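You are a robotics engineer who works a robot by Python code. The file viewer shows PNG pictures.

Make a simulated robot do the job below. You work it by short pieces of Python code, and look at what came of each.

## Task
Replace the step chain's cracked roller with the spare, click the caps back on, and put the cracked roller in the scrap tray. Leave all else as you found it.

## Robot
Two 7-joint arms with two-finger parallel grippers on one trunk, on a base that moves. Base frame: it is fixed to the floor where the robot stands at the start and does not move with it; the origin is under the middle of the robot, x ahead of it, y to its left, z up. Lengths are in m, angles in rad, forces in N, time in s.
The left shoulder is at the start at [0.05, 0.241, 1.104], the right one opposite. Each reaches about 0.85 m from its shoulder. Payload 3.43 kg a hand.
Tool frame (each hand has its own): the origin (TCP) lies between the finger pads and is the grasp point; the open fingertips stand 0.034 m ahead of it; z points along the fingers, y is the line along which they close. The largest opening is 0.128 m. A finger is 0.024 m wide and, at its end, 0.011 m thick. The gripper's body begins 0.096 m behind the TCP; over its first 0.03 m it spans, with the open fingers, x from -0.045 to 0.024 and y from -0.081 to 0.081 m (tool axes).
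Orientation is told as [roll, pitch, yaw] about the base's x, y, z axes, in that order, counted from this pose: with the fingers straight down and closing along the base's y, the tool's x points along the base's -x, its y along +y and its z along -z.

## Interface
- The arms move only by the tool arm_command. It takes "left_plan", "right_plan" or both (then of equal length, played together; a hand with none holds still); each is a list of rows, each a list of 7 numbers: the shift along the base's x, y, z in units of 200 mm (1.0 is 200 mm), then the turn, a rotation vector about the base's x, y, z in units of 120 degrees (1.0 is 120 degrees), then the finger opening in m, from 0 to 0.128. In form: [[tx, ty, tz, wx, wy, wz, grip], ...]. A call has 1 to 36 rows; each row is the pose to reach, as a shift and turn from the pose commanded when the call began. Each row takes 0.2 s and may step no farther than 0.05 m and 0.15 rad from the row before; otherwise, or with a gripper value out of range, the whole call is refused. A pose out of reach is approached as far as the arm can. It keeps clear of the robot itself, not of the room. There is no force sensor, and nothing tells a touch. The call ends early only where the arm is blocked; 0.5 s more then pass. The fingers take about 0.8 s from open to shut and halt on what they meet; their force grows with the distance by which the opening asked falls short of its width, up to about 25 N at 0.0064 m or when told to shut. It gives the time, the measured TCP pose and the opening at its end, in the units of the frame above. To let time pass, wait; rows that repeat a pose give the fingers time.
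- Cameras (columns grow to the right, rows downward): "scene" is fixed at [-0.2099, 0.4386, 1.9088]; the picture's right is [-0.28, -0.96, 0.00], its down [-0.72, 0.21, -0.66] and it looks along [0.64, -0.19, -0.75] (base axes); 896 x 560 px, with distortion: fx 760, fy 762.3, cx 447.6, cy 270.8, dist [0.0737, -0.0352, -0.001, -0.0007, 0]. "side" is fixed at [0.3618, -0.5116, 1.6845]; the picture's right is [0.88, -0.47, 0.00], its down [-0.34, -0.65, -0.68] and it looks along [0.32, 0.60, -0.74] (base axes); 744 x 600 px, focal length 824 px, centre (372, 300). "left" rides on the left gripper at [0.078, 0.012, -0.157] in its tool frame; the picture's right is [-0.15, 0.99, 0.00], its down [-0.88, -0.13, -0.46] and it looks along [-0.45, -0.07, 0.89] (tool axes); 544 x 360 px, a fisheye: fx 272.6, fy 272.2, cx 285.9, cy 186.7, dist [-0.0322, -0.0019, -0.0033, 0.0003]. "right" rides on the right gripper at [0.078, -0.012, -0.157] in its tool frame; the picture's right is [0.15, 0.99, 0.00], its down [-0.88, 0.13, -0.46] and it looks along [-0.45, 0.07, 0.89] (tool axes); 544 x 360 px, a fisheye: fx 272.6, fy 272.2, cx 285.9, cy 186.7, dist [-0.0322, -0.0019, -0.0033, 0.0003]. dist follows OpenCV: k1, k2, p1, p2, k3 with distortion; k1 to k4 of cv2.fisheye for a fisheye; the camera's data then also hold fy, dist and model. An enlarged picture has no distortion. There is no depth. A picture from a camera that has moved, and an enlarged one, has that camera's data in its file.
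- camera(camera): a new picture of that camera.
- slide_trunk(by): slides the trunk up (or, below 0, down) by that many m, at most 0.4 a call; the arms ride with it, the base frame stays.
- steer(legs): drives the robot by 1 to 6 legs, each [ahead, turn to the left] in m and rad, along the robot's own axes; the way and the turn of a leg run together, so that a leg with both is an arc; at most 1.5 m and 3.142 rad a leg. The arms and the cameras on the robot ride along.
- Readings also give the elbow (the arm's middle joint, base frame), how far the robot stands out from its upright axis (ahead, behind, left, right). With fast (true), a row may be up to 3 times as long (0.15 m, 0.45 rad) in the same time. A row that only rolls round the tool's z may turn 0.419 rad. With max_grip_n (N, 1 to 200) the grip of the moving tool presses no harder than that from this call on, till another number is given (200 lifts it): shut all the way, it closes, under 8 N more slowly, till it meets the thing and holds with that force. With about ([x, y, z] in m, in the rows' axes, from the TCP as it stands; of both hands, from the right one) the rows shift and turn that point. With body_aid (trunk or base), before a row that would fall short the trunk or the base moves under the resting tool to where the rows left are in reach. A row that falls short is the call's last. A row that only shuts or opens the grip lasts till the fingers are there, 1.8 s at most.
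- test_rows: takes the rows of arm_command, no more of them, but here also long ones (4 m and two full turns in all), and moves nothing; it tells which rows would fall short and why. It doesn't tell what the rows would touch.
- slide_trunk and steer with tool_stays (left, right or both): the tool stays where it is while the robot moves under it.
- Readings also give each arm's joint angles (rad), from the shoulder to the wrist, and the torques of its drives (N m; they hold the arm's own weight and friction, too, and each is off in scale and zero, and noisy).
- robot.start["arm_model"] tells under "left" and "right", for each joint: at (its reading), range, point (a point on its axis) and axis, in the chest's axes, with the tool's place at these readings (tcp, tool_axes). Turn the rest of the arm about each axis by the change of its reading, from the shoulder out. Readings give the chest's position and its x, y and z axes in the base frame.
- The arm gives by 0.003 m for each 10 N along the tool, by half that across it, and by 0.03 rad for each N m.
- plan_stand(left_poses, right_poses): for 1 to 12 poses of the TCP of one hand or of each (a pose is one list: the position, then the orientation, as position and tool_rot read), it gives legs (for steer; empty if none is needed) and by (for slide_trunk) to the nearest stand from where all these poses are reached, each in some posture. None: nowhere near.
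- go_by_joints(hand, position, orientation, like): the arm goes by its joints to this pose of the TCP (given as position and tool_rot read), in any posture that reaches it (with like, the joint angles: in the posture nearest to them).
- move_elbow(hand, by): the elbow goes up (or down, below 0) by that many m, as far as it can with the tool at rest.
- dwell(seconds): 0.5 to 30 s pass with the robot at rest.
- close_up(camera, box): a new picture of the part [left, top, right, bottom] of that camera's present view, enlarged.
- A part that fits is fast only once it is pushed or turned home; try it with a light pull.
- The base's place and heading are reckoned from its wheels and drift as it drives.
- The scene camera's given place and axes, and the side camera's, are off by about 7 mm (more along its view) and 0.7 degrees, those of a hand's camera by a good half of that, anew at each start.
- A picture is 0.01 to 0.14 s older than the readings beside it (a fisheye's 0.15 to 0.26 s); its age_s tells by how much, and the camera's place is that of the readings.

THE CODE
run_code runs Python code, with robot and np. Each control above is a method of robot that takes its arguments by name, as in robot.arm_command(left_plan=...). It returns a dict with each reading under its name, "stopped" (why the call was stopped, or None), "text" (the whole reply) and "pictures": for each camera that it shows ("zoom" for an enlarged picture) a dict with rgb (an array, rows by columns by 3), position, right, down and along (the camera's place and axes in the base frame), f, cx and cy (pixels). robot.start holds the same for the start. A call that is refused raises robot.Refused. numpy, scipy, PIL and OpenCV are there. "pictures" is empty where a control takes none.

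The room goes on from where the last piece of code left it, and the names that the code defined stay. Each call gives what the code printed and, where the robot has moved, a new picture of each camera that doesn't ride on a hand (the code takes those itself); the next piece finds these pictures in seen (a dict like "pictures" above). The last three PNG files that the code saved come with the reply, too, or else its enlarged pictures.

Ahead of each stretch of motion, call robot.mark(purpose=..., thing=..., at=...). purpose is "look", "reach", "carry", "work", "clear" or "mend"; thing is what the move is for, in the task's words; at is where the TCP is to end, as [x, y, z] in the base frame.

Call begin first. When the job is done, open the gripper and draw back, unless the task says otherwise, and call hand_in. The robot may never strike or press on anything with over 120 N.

Request:
begin()

```text
The code runs in /workdir/runs/start0.
time_s: 0.0
left_position: [0.4046, 0.4003, 1.003]
left_tool_rot: [0.001, 0.0, 0.001]
left_finger_gap: 0.1281
left_joint angles: [-0.372, 2.073, 0.48, 1.796, 2.039, -1.524, 0.428]
left_joint torques: [7.72, 7.5, 5.32, -3.64, 0.08, -0.1, 0.08]
left_elbow: [0.1247, 0.5088, 1.2425]
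right_position: [0.4322, -0.0833, 1.0195]
right_tool_rot: [0.001, -0.001, -0.001]
right_finger_gap: 0.1281
right_joint angles: [1.775, 0.431, -1.346, 1.662, -1.349, 1.857, -1.857]
right_joint torques: [13.68, -0.17, 6.4, -1.26, -0.07, -0.03, 0.11]
right_elbow: [0.332, -0.3511, 1.1667]
trunk travel left (down, up): [-0.275, 0.126]
robot x, y, heading: [0.0006, 0.0003, -0.003]
stands out: [0.477, 0.28, 0.58, 0.417]
chest position: [0.0002, -0.0004, 1.1047]
chest axes: [[1.0, 0.0, 0.0], [0.0, 1.0, 0.0], [0.0, 0.0, 1.0]]
at 0 s; pictures: scene, side
```

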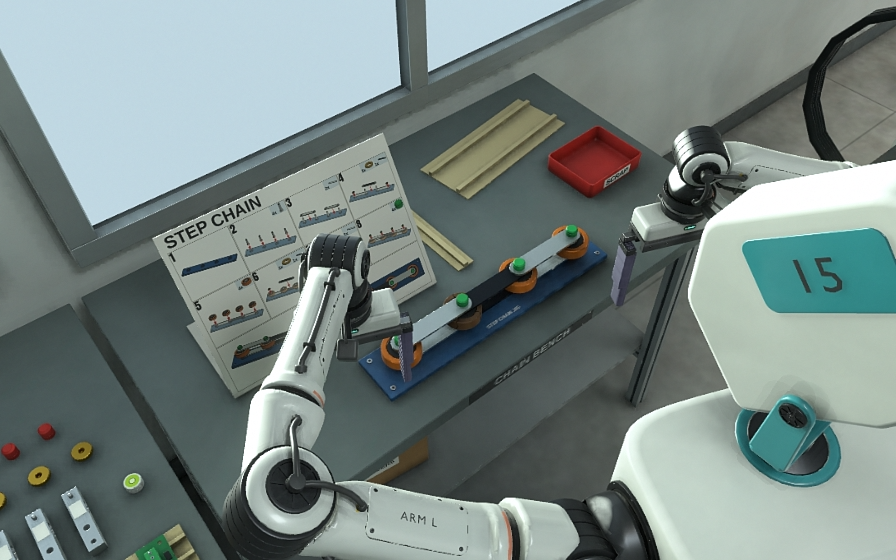

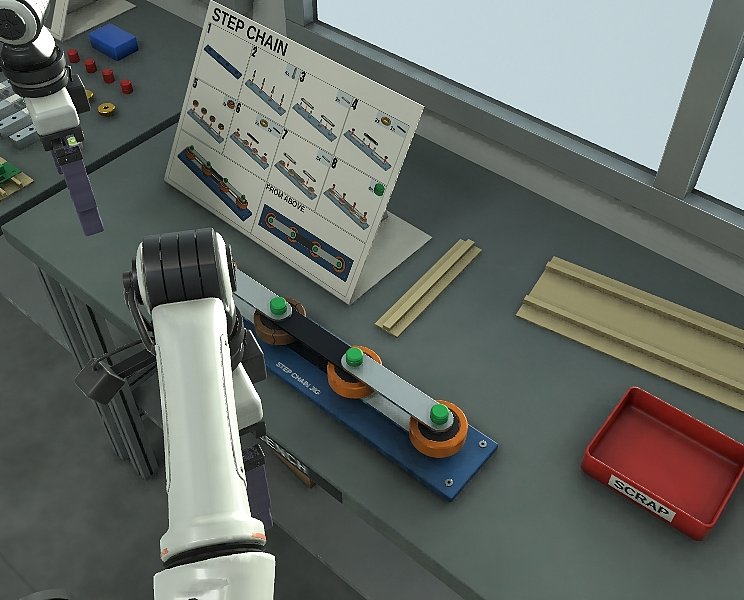

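```python
from PIL import Image
import os
print(robot.start.keys())
print(robot.start['arm_model'])
def save(p,name):
    Image.fromarray(np.asarray(p['rgb']).astype('uint8')).save(name)
r=robot.close_up(camera='side',box=[160,0,440,310]); save(r['pictures']['zoom'],'a.png'); print({k:v for k,v in r['pictures']['zoom'].items() if k!='rgb'}, r['pictures']['zoom']['rgb'].shape)
r=robot.close_up(camera='side',box=[220,250,510,510]); save(r['pictures']['zoom'],'b.png')
r=robot.close_up(camera='scene',box=[350,200,630,410]); save(r['pictures']['zoom'],'c.png')
```

```text
dict_keys(['stopped', 'text', 'time_s', 'left_position', 'left_tool_rot', 'left_finger_gap', 'left_joint angles', 'left_joint torques', 'left_elbow', 'right_position', 'right_tool_rot', 'right_finger_gap', 'right_joint angles', 'right_joint torques', 'right_elbow', 'trunk travel left (down, up)', 'robot x, y, heading', 'stands out', 'chest position', 'chest axes', 'pictures', 'arm_model'])
{'left': {'at': [-0.37123, 2.07397, 0.47962, 1.79612, 2.03802, -1.5235, 0.42673], 'range': [[-1.15192, 2.96706], [-0.40143, 2.56563], [-2.56563, 2.56563], [0.03491, 2.51327], [-2.86234, 2.86234], [-2.00713, 2.00713], [-3.00197, 3.00197]], 'point': [[0.05, 0.1768, 0.0], [0.05, 0.2412, 0.0], [0.0663, 0.3226, 0.0418], [0.1237, 0.5083, 0.1404], [0.2188, 0.4848, 0.1449], [0.4044, 0.4006, 0.1353], [0.4044, 0.4006, 0.0803]], 'axis': [[0.0, -1.0, 0.0], [0.9319, 0.0, -0.3628], [-0.175, -0.8761, -0.4493], [0.148, 0.4278, -0.8917], [-0.9097, 0.4126, 0.047], [-0.413, -0.9107, -0.0003], [-0.0005, -0.0002, 1.0]], 'slides': [False, False, False, False, False, False, False], 'tcp': [0.4045, 0.4006, -0.1007], 'tool_axes': [[-1.0, -0.001, -0.0005], [-0.001, 1.0, 0.0002], [0.0005, 0.0002, -1.0]]}, 'right': {'at': [1.77483, 0.43075, -1.34617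, 1.66243, -1.34914, 1.85738, -1.85686], 'range': [[-1.15192, 2.96706], [-0.40143, 2.56563], [-2.56563, 2.56563], [0.03491, 2.51327], [-2.86234, 2.86234], [-2.00713, 2.00713], [-3.00197, 3.00197]], 'point': [[0.05, -0.1767, 0.0], [0.05, -0.2411, 0.0], [0.1327, -0.28, 0.0171], [0.3329, -0.3529, 0.0631], [0.3772, -0.2712, 0.0944], [0.4325, -0.0835, 0.1521], [0.4325, -0.0835, 0.0971]], 'axis': [[0.0, -1.0, 0.0], [0.2027, 0.0, -0.9792], [0.8898, -0.4176, 0.1842], [-0.2887, -0.2024, 0.9358], [0.2706, 0.9203, 0.2826], [-0.9594, 0.2821, 0.0], [0.0, -0.0001, -1.0]], 'slides': [False, False, False, False, False, False, False], 'tcp': [0.4325, -0.0835, -0.0839], 'tool_axes': [[-1.0, 0.0, 0.0], [0.0, 1.0, -0.0001], [0.0, -0.0001, -1.0]]}}
{'position': array([ 0.3618, -0.5116,  1.6845]), 'right': array([ 0.8832, -0.4691,  0.    ]), 'down': array([-0.3449, -0.6495, -0.6777]), 'along': array([ 0.3179,  0.5985, -0.7354]), 'f': 1595.3, 'cx': 511.4, 'cy': 580.6, 'age_s': 0.07} (600, 744, 3)
at 0 s; pictures: a.png, b.png, c.png
```

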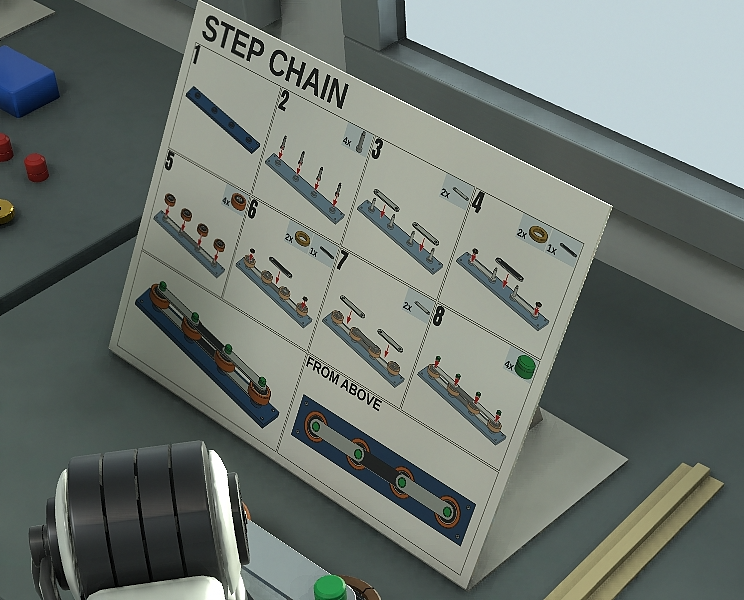

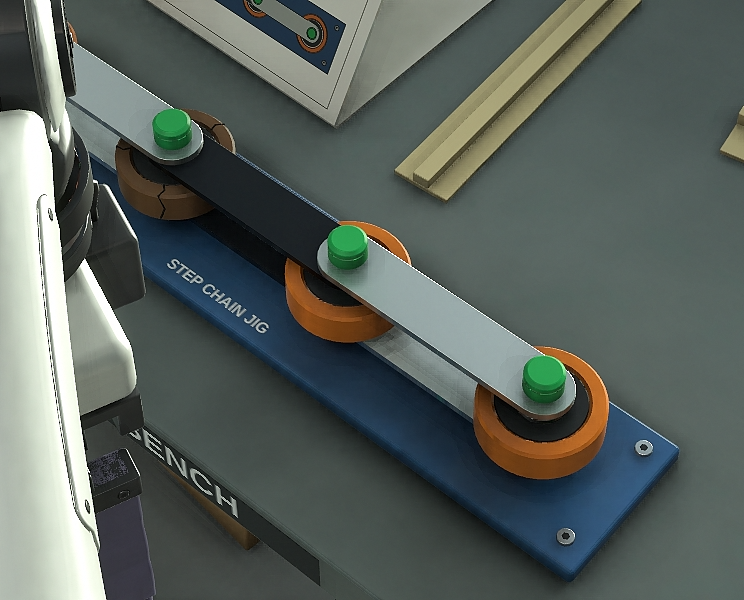

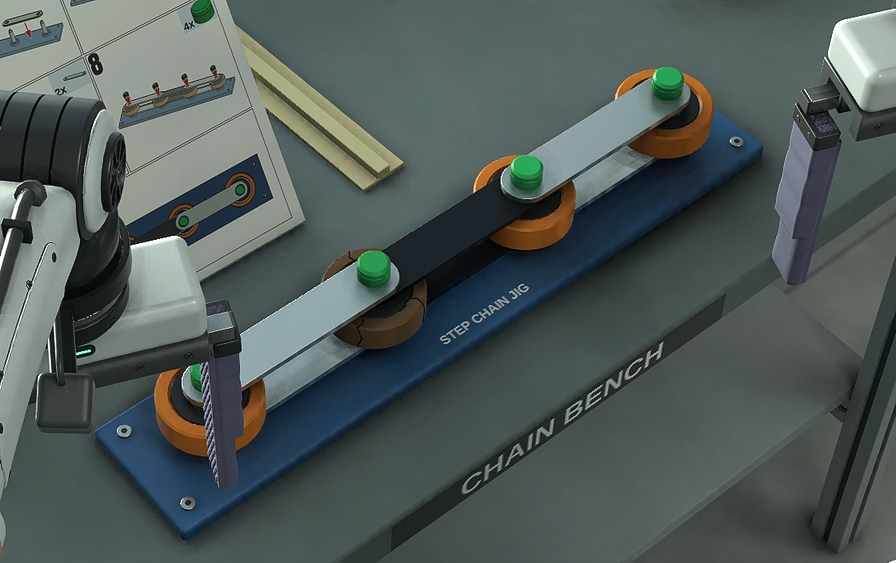

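```python
r=robot.close_up(camera='side',box=[235,50,335,170]); save(r['pictures']['zoom'],'a.png')
r=robot.close_up(camera='side',box=[310,100,420,240]); save(r['pictures']['zoom'],'b.png')
r=robot.close_up(camera='side',box=[175,80,295,230]); save(r['pictures']['zoom'],'c.png')
```

```text
at 0 s; pictures: a.png, b.png, c.png
```

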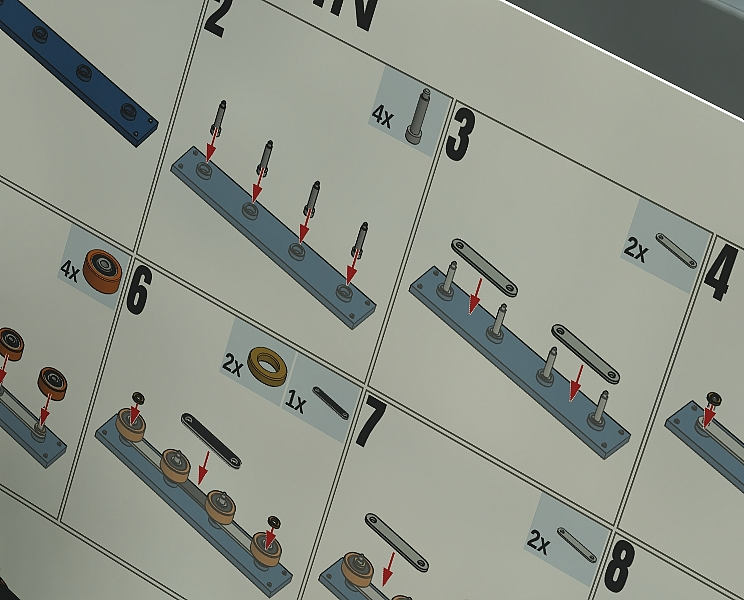

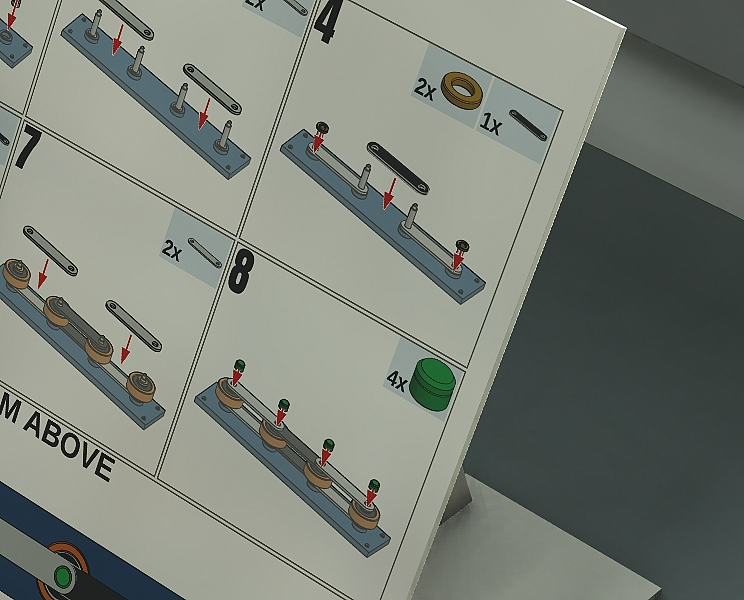

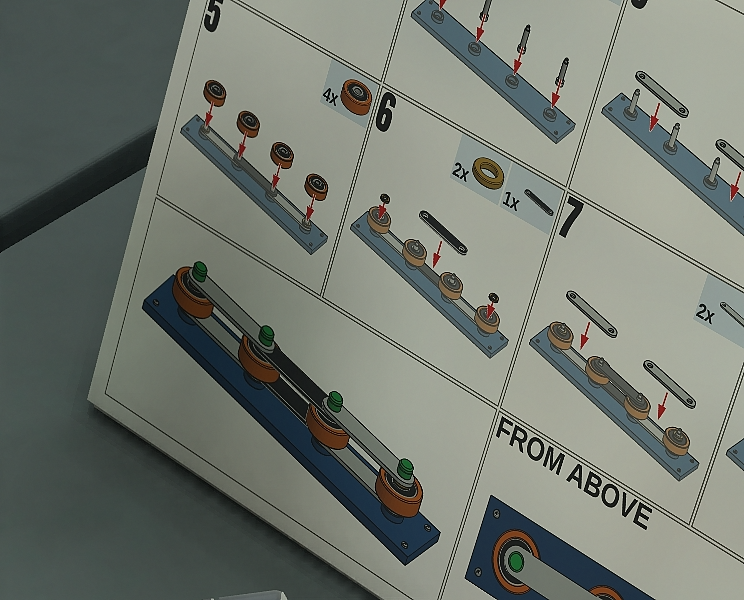

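```python
r=robot.camera(camera='left'); save(r['pictures']['left'],'a.png'); L0=r['pictures']['left']
r=robot.camera(camera='right'); save(r['pictures']['right'],'b.png'); R0=r['pictures']['right']
print({k:v for k,v in L0.items() if k!='rgb'})
print({k:v for k,v in robot.start['pictures']['scene'].items() if k!='rgb'})
r=robot.close_up(camera='scene',box=[0,380,300,560]); save(r['pictures']['zoom'],'c.png')
```

```text
{'position': array([0.3271, 0.4131, 1.1606]), 'right': array([1.451e-01, 9.894e-01, 1.000e-04]), 'down': array([ 0.8807, -0.1292,  0.4558]), 'along': array([ 0.451, -0.066, -0.89 ]), 'f': 272.6, 'cx': 285.9, 'cy': 186.7, 'fy': 272.2, 'dist': array([-0.0322, -0.0019, -0.0033,  0.0003]), 'model': 'fisheye', 'age_s': 0.191}
{'position': array([-0.2099,  0.4386,  1.9088]), 'right': array([-0.2808, -0.9598,  0.    ]), 'down': array([-0.7191,  0.2104, -0.6624]), 'along': array([ 0.6357, -0.186 , -0.7492]), 'f': 760.0, 'cx': 447.6, 'cy': 270.8, 'fy': 762.3, 'dist': array([ 0.0737, -0.0352, -0.001 , -0.0007,  0.    ]), 'model': 'radial', 'age_s': 0.108}
at 0 s; pictures: a.png, b.png, c.png
```

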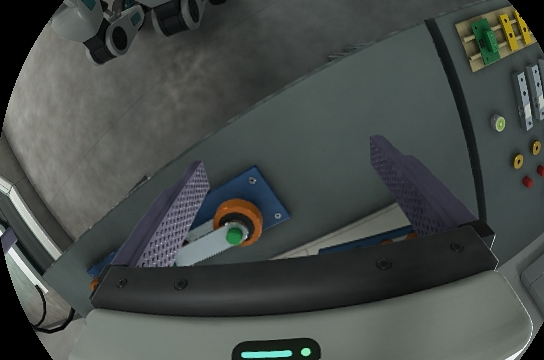

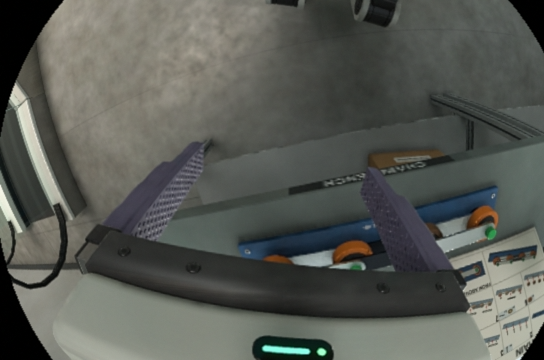

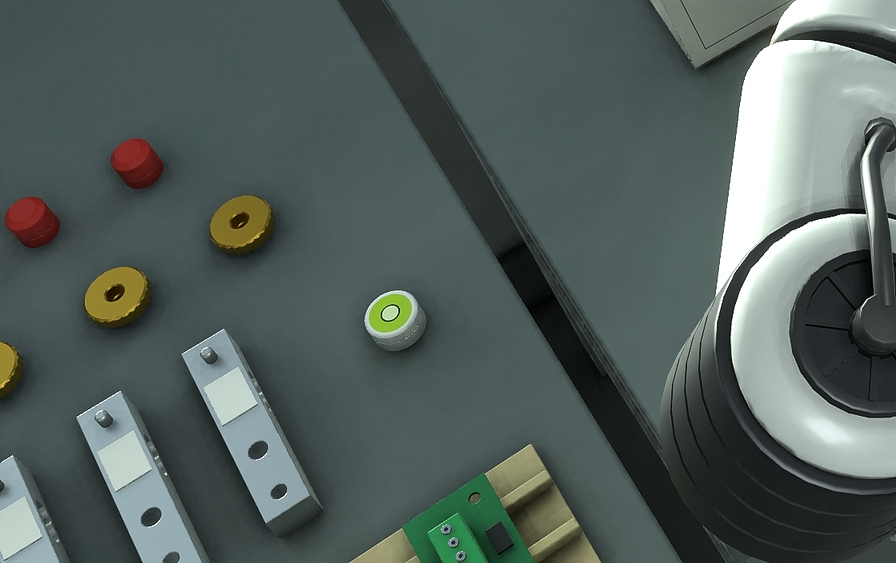

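```python
r=robot.close_up(camera='right',box=[350,120,470,200]); save(r['pictures']['zoom'],'a.png')
r=robot.close_up(camera='scene',box=[340,410,480,500]); save(r['pictures']['zoom'],'b.png')
r=robot.close_up(camera='scene',box=[380,60,680,290]); save(r['pictures']['zoom'],'c.png')
```

```text
at 0 s; pictures: a.png, b.png, c.png
```

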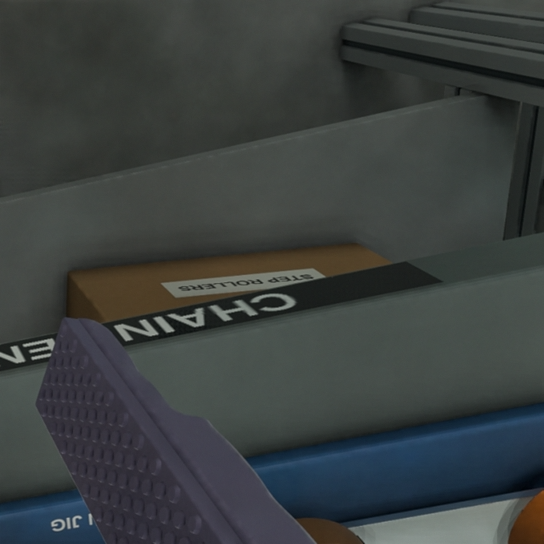

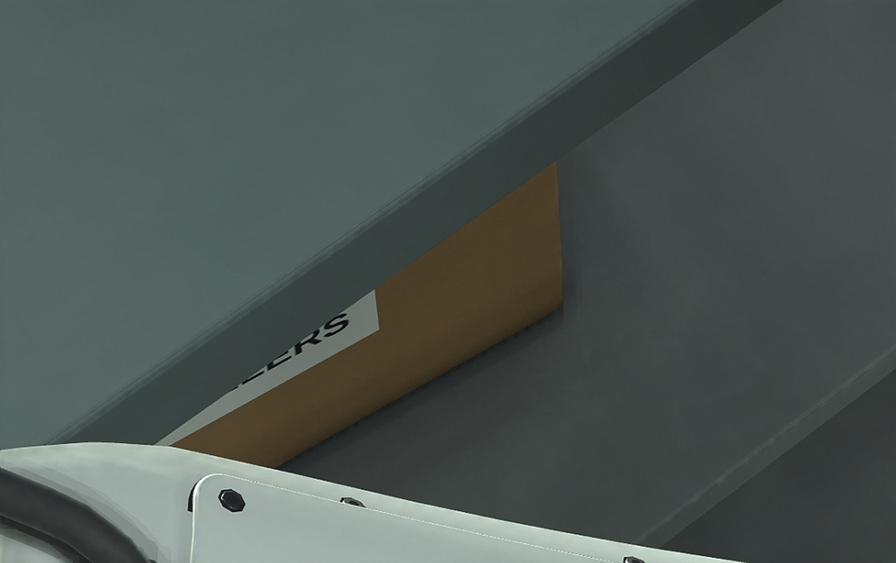

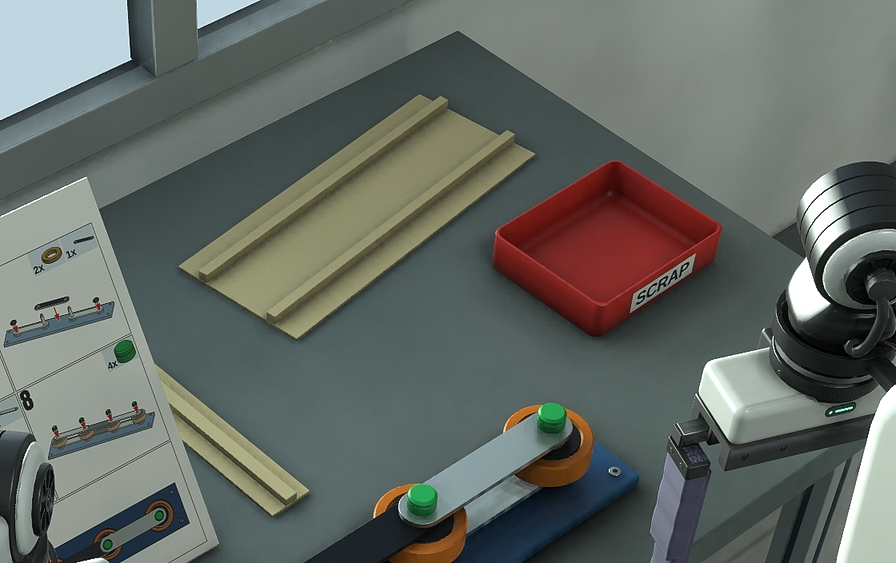

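```python
import cv2
from scipy.spatial.transform import Rotation as Rot
np.set_printoptions(precision=4,suppress=True)
def ray(p,u,v):
    f=p['f']; fy=p.get('fy',f)
    if p.get('model')=='fisheye':
        K=np.array([[f,0,p['cx']],[0,fy,p['cy']],[0,0,1.]])
        xd=(u-p['cx'])/f; yd=(v-p['cy'])/fy; td=np.hypot(xd,yd); k=p['dist']; t=td
        for i in range(20):
            t=td/(1+k[0]*t**2+k[1]*t**4+k[2]*t**6+k[3]*t**8)
        s=np.sin(t)/max(td,1e-9); d=np.array([xd*s,yd*s,np.cos(t)])
    elif 'dist' in p and p['dist'] is not None:
        K=np.array([[f,0,p['cx']],[0,fy,p['cy']],[0,0,1.]])
        q=cv2.undistortPoints(np.array([[[u,v]]],float),K,np.array(p['dist'],float))[0,0]; d=np.array([q[0],q[1],1.])
    else:
        d=np.array([(u-p['cx'])/f,(v-p['cy'])/fy,1.])
    w=d[0]*np.array(p['right'])+d[1]*np.array(p['down'])+d[2]*np.array(p['along'])
    return np.array(p['position'],float),w/np.linalg.norm(w)
def proj(p,X):
    X=np.atleast_2d(X)-np.array(p['position']); c=np.stack([X@np.array(p['right']),X@np.array(p['down']),X@np.array(p['along'])],1)
    f=p['f']; fy=p.get('fy',f)
    if p.get('model')=='fisheye':
        r=np.hypot(c[:,0],c[:,1]); t=np.arctan2(r,c[:,2]); k=p['dist']; td=t*(1+k[0]*t**2+k[1]*t**4+k[2]*t**6+k[3]*t**8)
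        x=c[:,0]/np.maximum(r,1e-9)*td; y=c[:,1]/np.maximum(r,1e-9)*td
    else:
        x=c[:,0]/c[:,2]; y=c[:,1]/c[:,2]
        if p.get('dist') is not None:
            k=p['dist']; r2=x*x+y*y; s=1+k[0]*r2+k[1]*r2**2+k[4]*r2**3
            x,y=x*s+2*k[2]*x*y+k[3]*(r2+2*x*x), y*s+k[2]*(r2+2*y*y)+2*k[3]*x*y
    return np.stack([f*x+p['cx'],fy*y+p['cy']],1).squeeze()
def tri(*rays):
    A=np.zeros((3,3));b=np.zeros(3)
    for o,d in rays:
        M=np.eye(3)-np.outer(d,d);A+=M;b+=M@o
    X=np.linalg.solve(A,b)
    return X,[round(float(np.linalg.norm(np.cross(X-o,d))),4) for o,d in rays]
def onz(r,z):
    o,d=r; return o+d*(z-o[2])/d[2]
def zoom(cam,box,name=None):
    p=robot.close_up(camera=cam,box=[int(round(b)) for b in box])['pictures']['zoom']
    if name: save(p,name)
    return p
S0=robot.start['pictures']['scene']; D0=robot.start['pictures']['side']
Zd=zoom('side',[220,250,510,510]); Zs=zoom('scene',[350,200,630,410]); Zs2=zoom('scene',[380,60,680,290])
pairs={'cap2':((171,123),(373,263)),'cap3':((347,240),(526,166)),'cap4':((544,371),(668,77)),'screw':((643,447),None),'screwF':((566,536),(736,141)),'corner':((571,574),(762,148)),'nrest1':((444,199),(404,163)),'nrest2':((395,171),(364,190))}
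for k,(a,b) in pairs.items():
    if b: print(k,tri(ray(Zd,*a),ray(Zs,*b)))
for k,(a,b) in {'wrestNL':((516,315),(298,339)),'wrestFL':((553,257),(179,266)),'trayNL':((583,457),(598,305)),'trayFL':((634,388),(496,233)),'trayNR':((703,529),(720,225))}.items():
    print(k,tri(ray(D0,*a),ray(Zs2,*b)))
```

```text
cap2 (array([0.5892, 0.1811, 0.8936]), [0.004, 0.004])
cap3 (array([0.6381, 0.0588, 0.8957]), [0.0032, 0.0032])
cap4 (array([ 0.6864, -0.0633,  0.8979]), [0.0027, 0.0027])
screwF (array([ 0.6709, -0.1177,  0.8325]), [0.003, 0.003])
corner (array([ 0.6633, -0.1352,  0.8279]), [0.0032, 0.0032])
nrest1 (array([0.7291, 0.1137, 0.8204]), [0.0038, 0.0038])
nrest2 (array([0.7145, 0.1483, 0.8181]), [0.004, 0.004])
wrestNL (array([0.8974, 0.0701, 0.8195]), [0.0031, 0.0031])
wrestFL (array([1.0153, 0.1421, 0.8184]), [0.0017, 0.0017])
trayNL (array([ 0.8235, -0.1698,  0.8548]), [0.0025, 0.0025])
trayFL (array([ 0.9376, -0.122 ,  0.8552]), [0.0009, 0.0009])
trayNR (array([ 0.8781, -0.3059,  0.8638]), [0.0035, 0.0035])
at 0 s; pictures: 014_zoom.png, 015_zoom.png, 016_zoom.png
```

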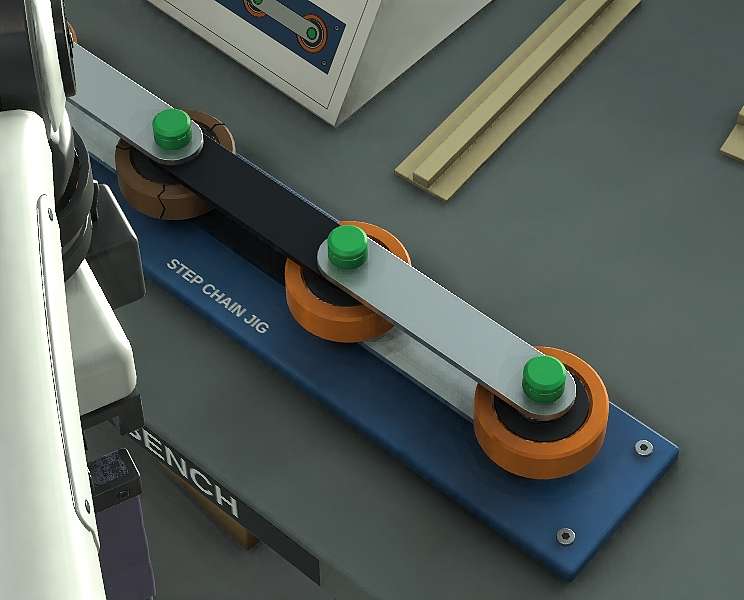

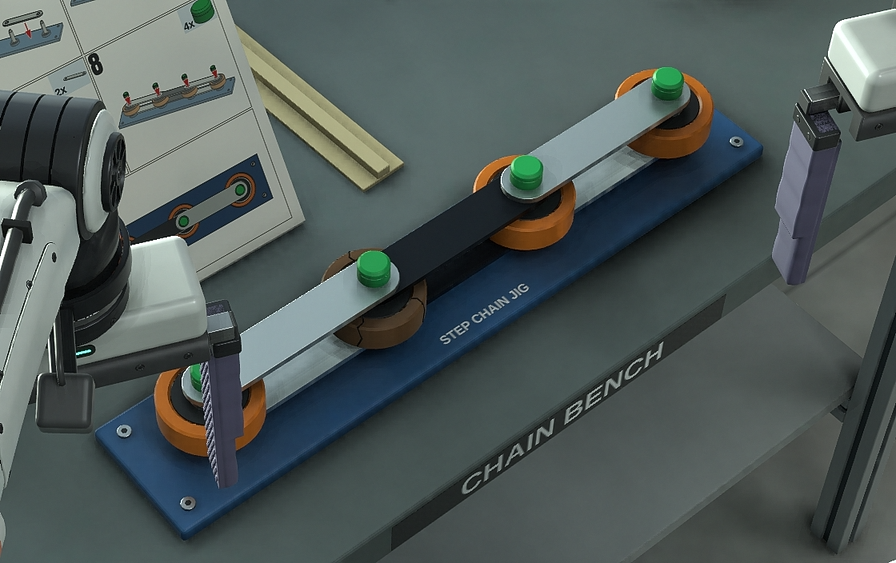

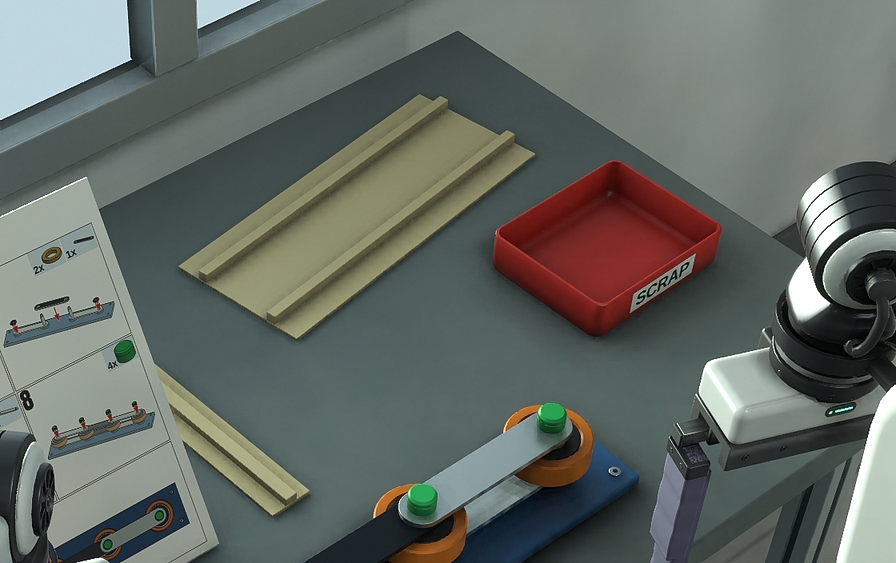

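```python
def ortho(p,z,x0=0.1,x1=1.3,y0=-0.5,y1=1.0,res=0.002):
    xs=np.arange(x1,x0,-res); ys=np.arange(y1,y0,-res)
    X,Y=np.meshgrid(xs,ys,indexing='ij'); P=np.stack([X.ravel(),Y.ravel(),np.full(X.size,z)],1)
    uv=proj(p,P).astype(np.float32)
    return cv2.remap(np.asarray(p['rgb']).astype('uint8'),uv[:,0].reshape(X.shape),uv[:,1].reshape(X.shape),cv2.INTER_LINEAR)
ims=[ortho(p,0.816) for p in (S0,D0,L0,R0)]
Image.fromarray(np.vstack([np.hstack(ims[:2]),np.hstack(ims[2:])])).save('a.png')
```

```text
at 0 s; pictures: a.png
```

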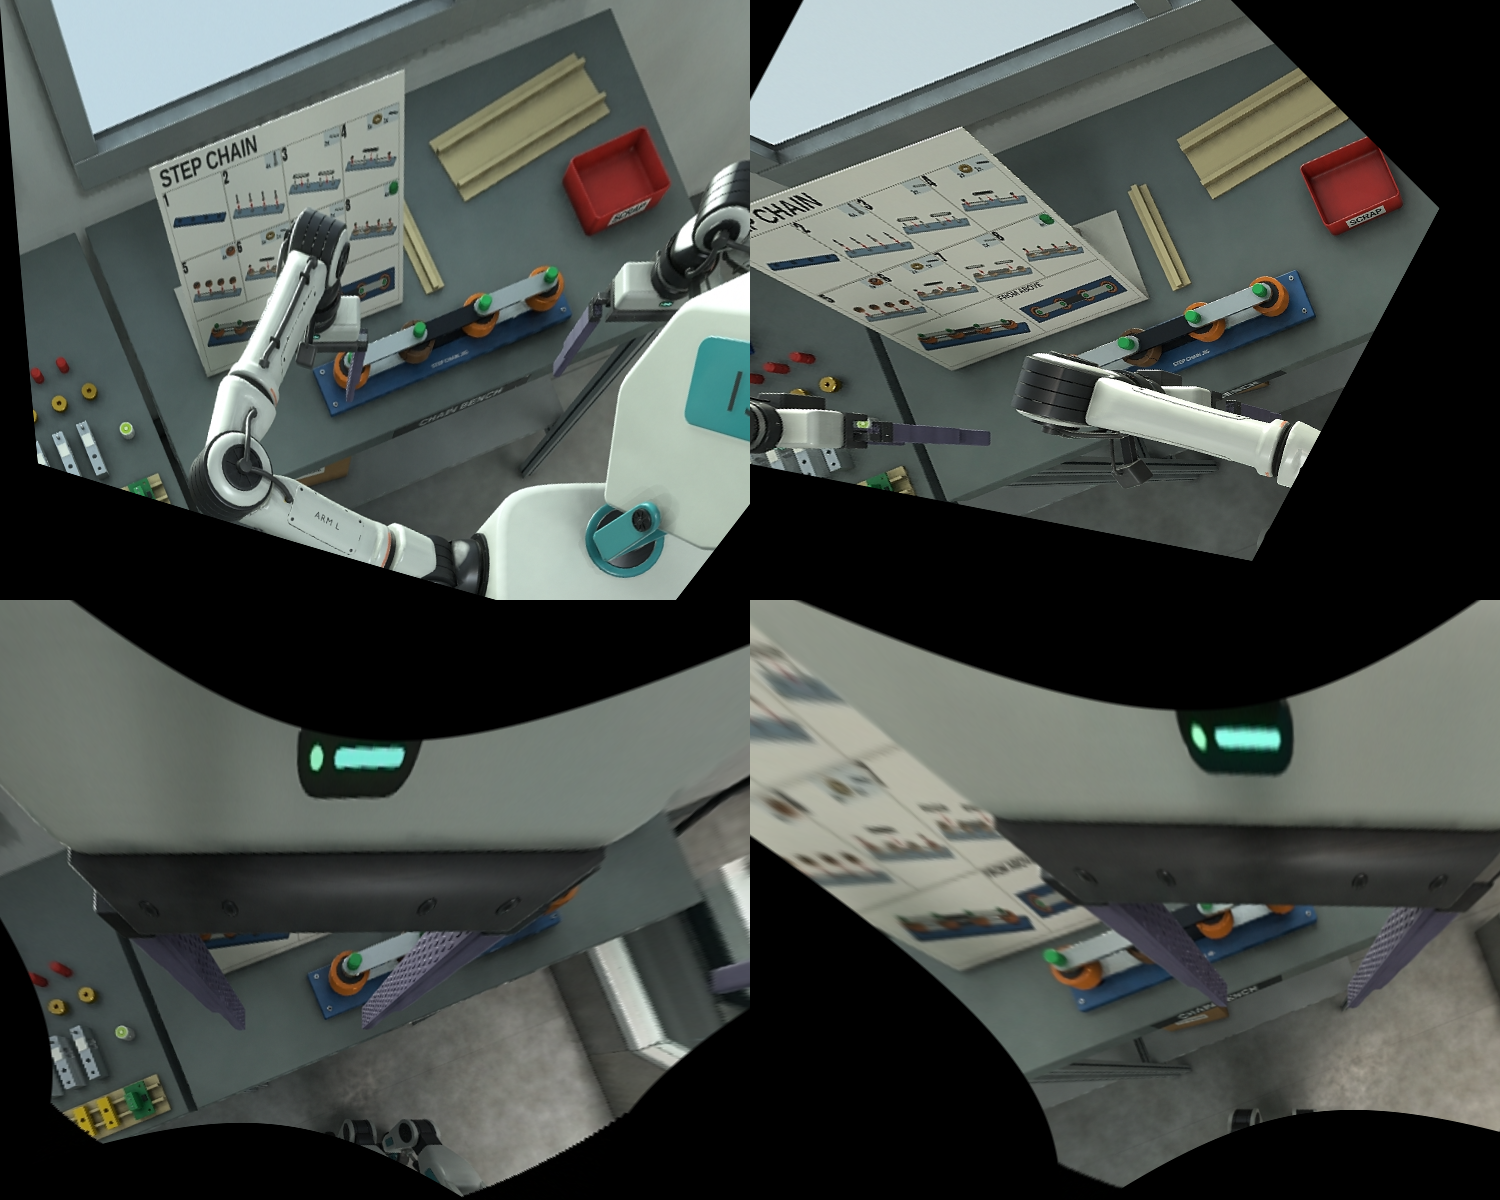

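```python
zoom('left',[0,200,140,340],'a.png')
zoom('scene',[590,120,760,290],'b.png')
zoom('side',[340,100,520,280],'c.png')
```

```text
at 0 s; pictures: a.png, b.png, c.png
```

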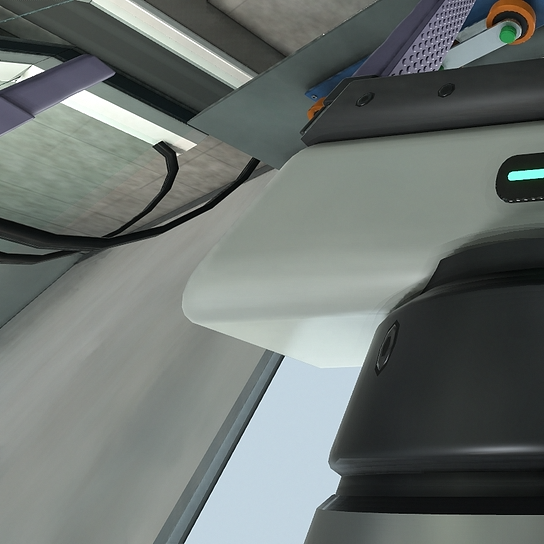

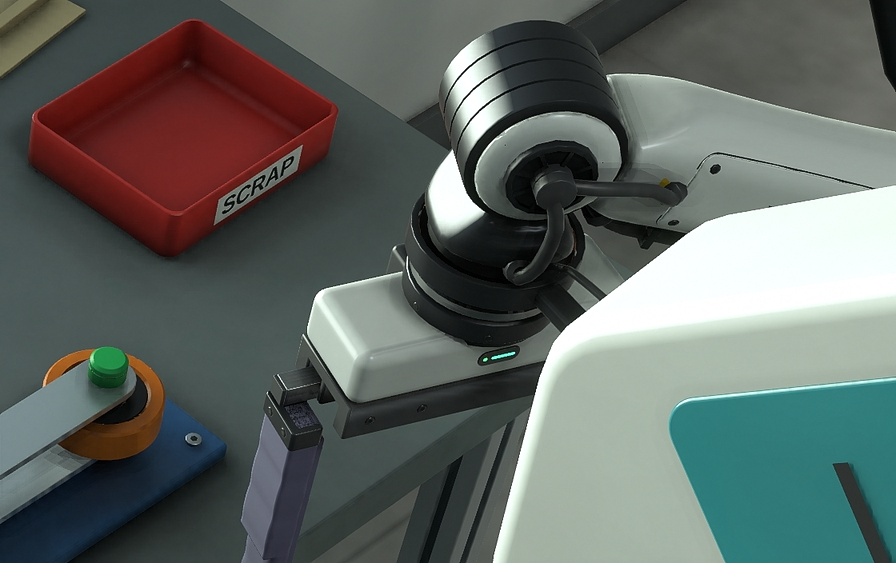

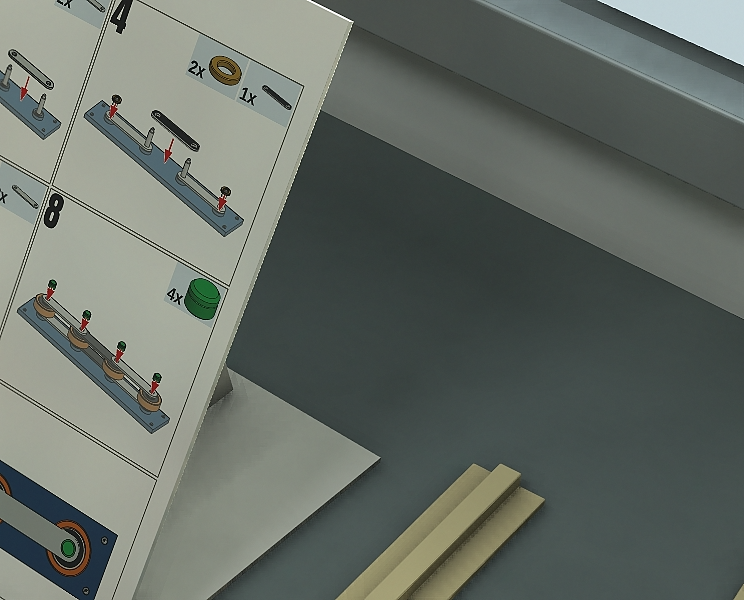

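```python
zoom('right',[0,40,200,300],'a.png')
zoom('left',[400,0,544,240],'b.png')
zoom('side',[0,0,220,230],'c.png')
```

```text
at 0 s; pictures: a.png, b.png, c.png
```

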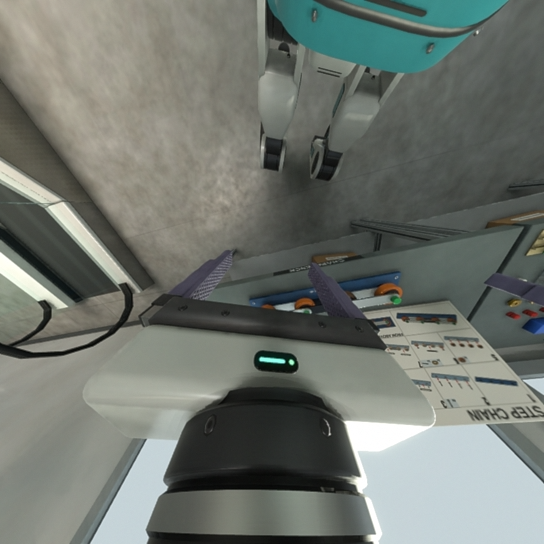

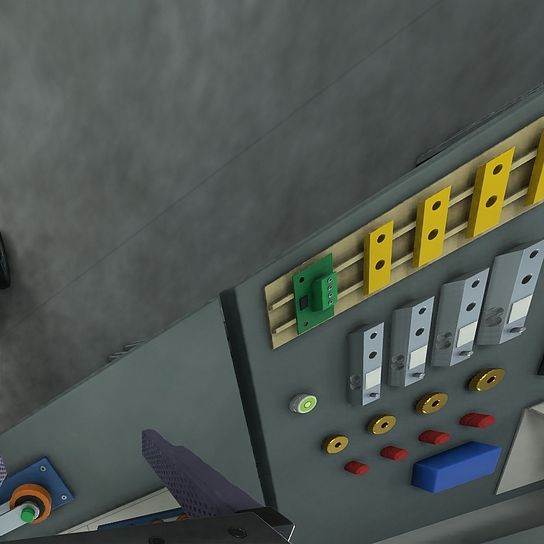

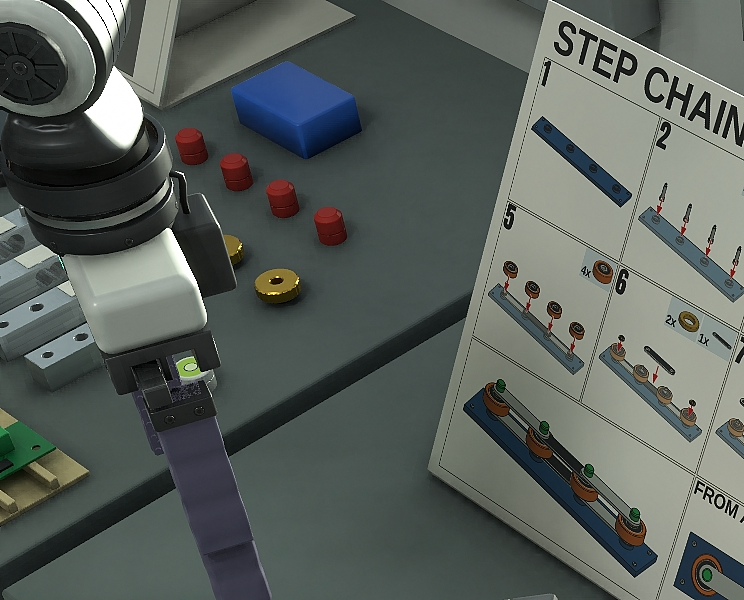

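```python
A=zoom('left',[0,0,544,360],'a.png')
B=zoom('right',[300,80,544,260],'b.png')
C=zoom('right',[350,120,470,200])
Zs3=zoom('scene',[340,410,480,500])
print(tri(ray(C,69,272),ray(Zs3,562,305)))
C2=zoom('left',[0,0,300,300],'c.png')
```

```text
(array([0.6263, 0.2453, 0.2888]), [0.0071, 0.0071])
at 0 s; pictures: a.png, b.png, c.png
```

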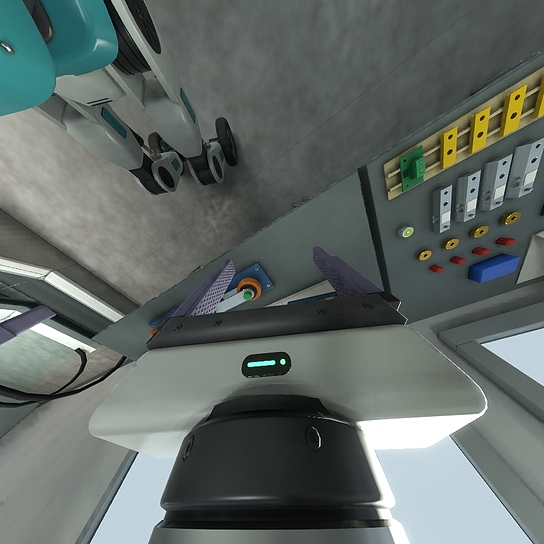

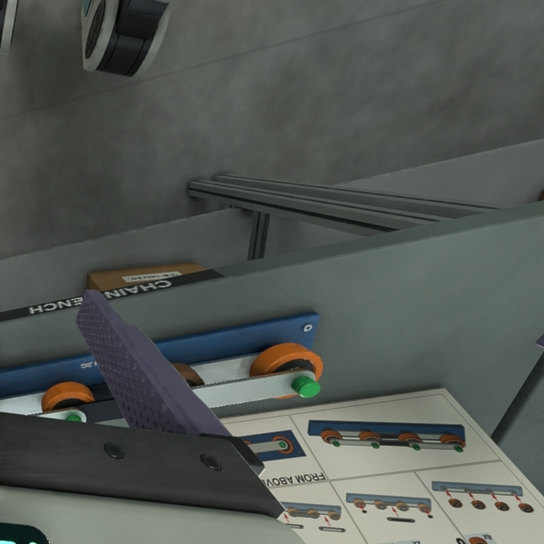

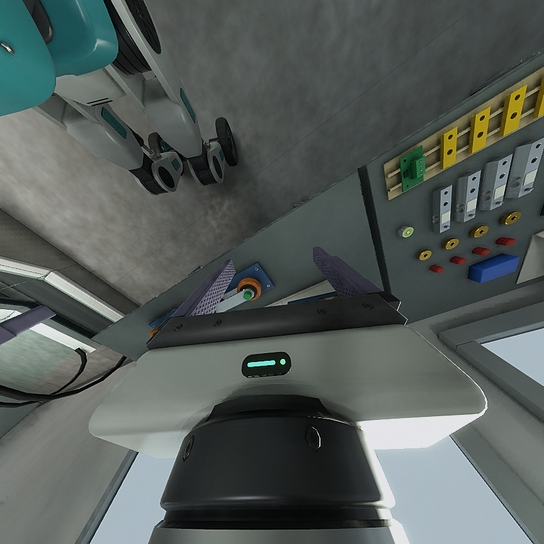

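```python
print({k:v for k,v in A.items() if k!='rgb'})
print('board TR',tri(ray(S0,384,133),ray(D0,424,104)))
print('board TL',tri(ray(S0,153,238),ray(D0,212,0)))
print('board BR',tri(ray(S0,437,282),ray(D0,349,303)))
print('board BL',tri(ray(S0,236,398),ray(D0,164,179)))
print('foot back R',onz(ray(D0,431,237),0.818))
for nm,uv in dict(backR=(535,74),backL=(82,299),frontA=(470,403),frontB=(575,335),frontC=(380,463)).items(): print(nm,onz(ray(S0,*uv),0.816))
print('front (side)',onz(ray(D0,2,226),0.816),onz(ray(D0,480,590),0.816))
A2=zoom('left',[40,0,240,80],'a.png'); B2=zoom('right',[240,0,440,60],'b.png')
W=zoom('right',[0,40,200,300],'c.png')
```

```text
{'position': array([0.3271, 0.4131, 1.1606]), 'right': array([0.1451, 0.9894, 0.0001]), 'down': array([ 0.8807, -0.1292,  0.4558]), 'along': array([ 0.451, -0.066, -0.89 ]), 'f': 126.8, 'cx': 271.8, 'cy': 271.8, 'age_s': 0.191}
board TR (array([0.8385, 0.2487, 1.077 ]), [0.0044, 0.0044])
board TL (array([0.6973, 0.6418, 1.071 ]), [0.0056, 0.0056])
board BR (array([0.698 , 0.1967, 0.8215]), [0.0054, 0.0054])
board BL (array([0.5532, 0.5864, 0.8185]), [0.0078, 0.0078])
foot back R [0.8783 0.2674 0.818 ]
backR [ 1.2769 -0.2212  0.816 ]
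backL [0.8389 0.8289 0.816 ]
frontA [0.4263 0.2136 0.816 ]
frontB [ 0.5073 -0.0079  0.816 ]
frontC [0.3631 0.381  0.816 ]
front (side) [0.3005 0.6052 0.816 ] [ 0.6403 -0.2365  0.816 ]
at 0 s; pictures: a.png, b.png, c.png
```

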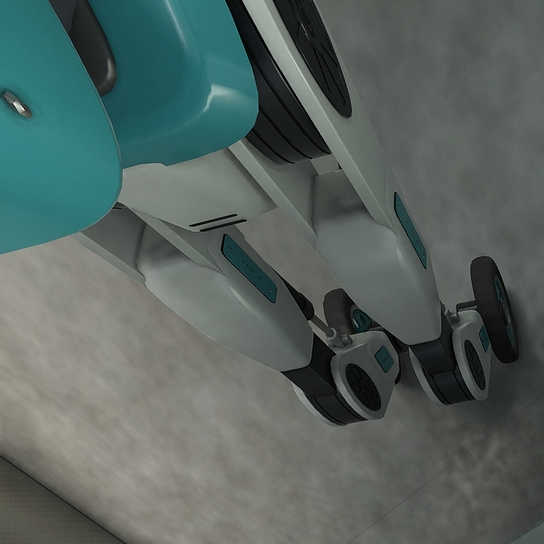

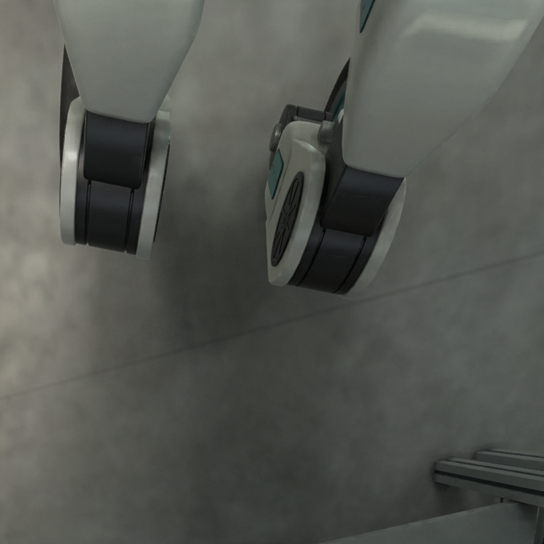

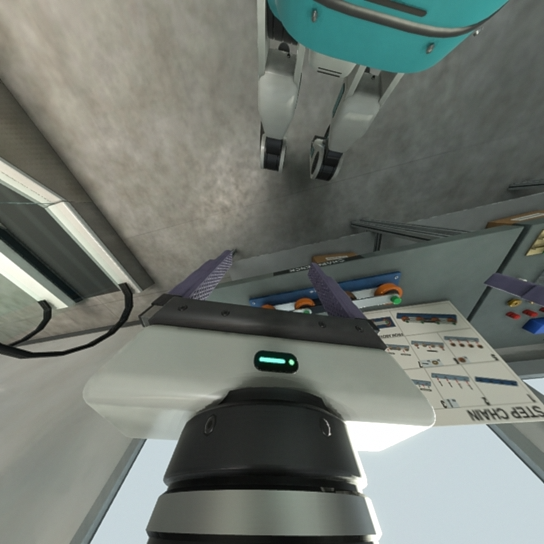

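```python
print('R knee',tri(ray(A2,335,421),ray(B2,105,252)))
print('L knee',tri(ray(A2,455,401),ray(B2,315,290)))
n=np.array([0.93,0.368,0]); t=np.array([-0.368,0.93,0])
print('shelf edge', [onz(ray(Zs3,*uv),0.289)@n for uv in [(640,540),(890,375)]])
print('belly', [ (onz(ray(W,400,72),z)) for z in (0.7,0.8,0.9)], [onz(ray(A,55,95),z) for z in (0.7,0.8,0.9)])
import inspect
print([m for m in dir(robot) if not m.startswith('_')])
for tgt in ([0.54,0.303,0.88],[0.686,-0.063,0.88],[0.96,0.03,0.85],[0.88,-0.21,0.87]):
    print(tgt,robot.plan_stand(right_poses=[tgt+[0,0,1.95]])['text'])
```

```text
R knee (array([ 0.2025, -0.1192,  0.4711]), [0.0127, 0.0127])
L knee (array([0.1953, 0.1279, 0.429 ]), [0.0104, 0.0104])
shelf edge [np.float64(0.5743119006490923), np.float64(0.5688343224675972)]
belly [array([0.0339, 0.1612, 0.7   ]), array([0.1015, 0.1075, 0.8   ]), array([0.1692, 0.0537, 0.9   ])] [array([ 0.0176, -0.0631,  0.7   ]), array([0.0848, 0.0403, 0.8   ]), array([0.152 , 0.1437, 0.9   ])]
['Refused', 'start']
[0.54, 0.303, 0.88] legs: [[0.0, 0.588], [0.2704, 0.0], [0.0, -0.588]]
by: 0.0
[0.686, -0.063, 0.88] legs: [[0.0, 0.785], [0.2121, 0.0], [0.0, -0.785]]
by: 0.0
[0.96, 0.03, 0.85] legs: [[0.3, 0.0], [0.0, 1.047]]
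by: 0.0
[0.88, -0.21, 0.87] legs: [[0.3, 0.0], [0.0, 0.262]]
by: 0.0
at 0 s; pictures: scene, side
```

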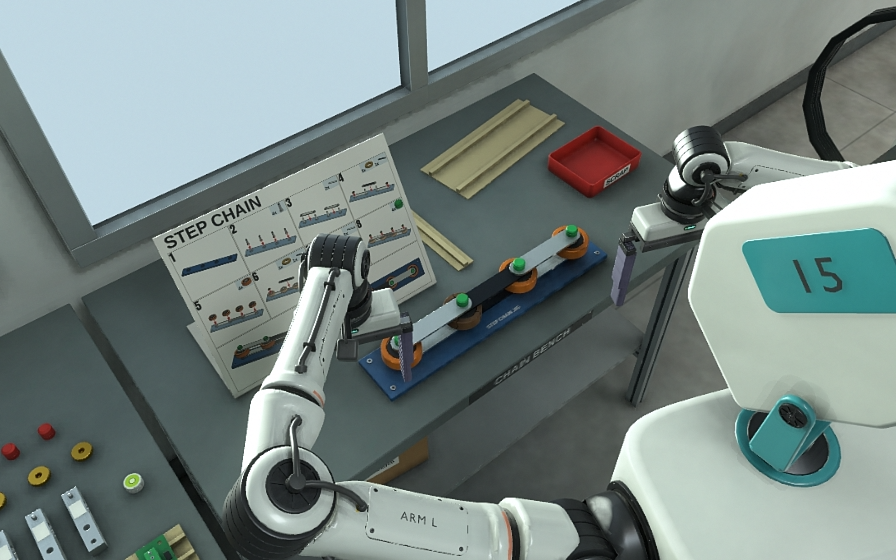

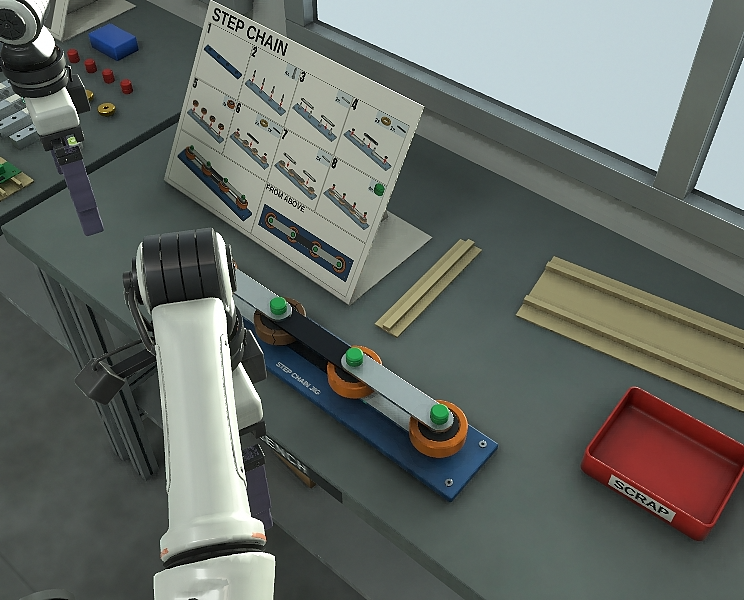

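```python
print(proj(L0,[[0.75,-0.35,0.83],[0.8,-0.3,0.83],[0.7,-0.4,0.83]]))
print(proj(R0,[[0.75,-0.35,0.83],[0.8,-0.3,0.83],[0.7,-0.4,0.83]]))
print(proj(S0,[[0.75,-0.35,0.83],[0.8,-0.3,0.83],[0.7,-0.4,0.83]]))
print(proj(D0,[[0.75,-0.35,0.83],[0.8,-0.3,0.83],[0.7,-0.4,0.83]]))
zoom('left',[35,240,115,320],'a.png')
zoom('side',[500,360,744,600],'b.png')
zoom('scene',[60,220,280,420],'c.png')
```

```text
[[ 56.3869 292.5372]
 [ 73.5948 305.8267]
 [ 40.5048 279.0374]]
[[132.4539 263.4518]
 [157.599  285.0387]
 [107.5551 239.7498]]
[[685.879  201.2687]
 [652.324  190.0826]
 [720.5739 212.7964]]
[[631.3958 630.4911]
 [637.1872 567.7387]
 [624.9432 700.4075]]
at 0 s; pictures: a.png, b.png, c.png
```

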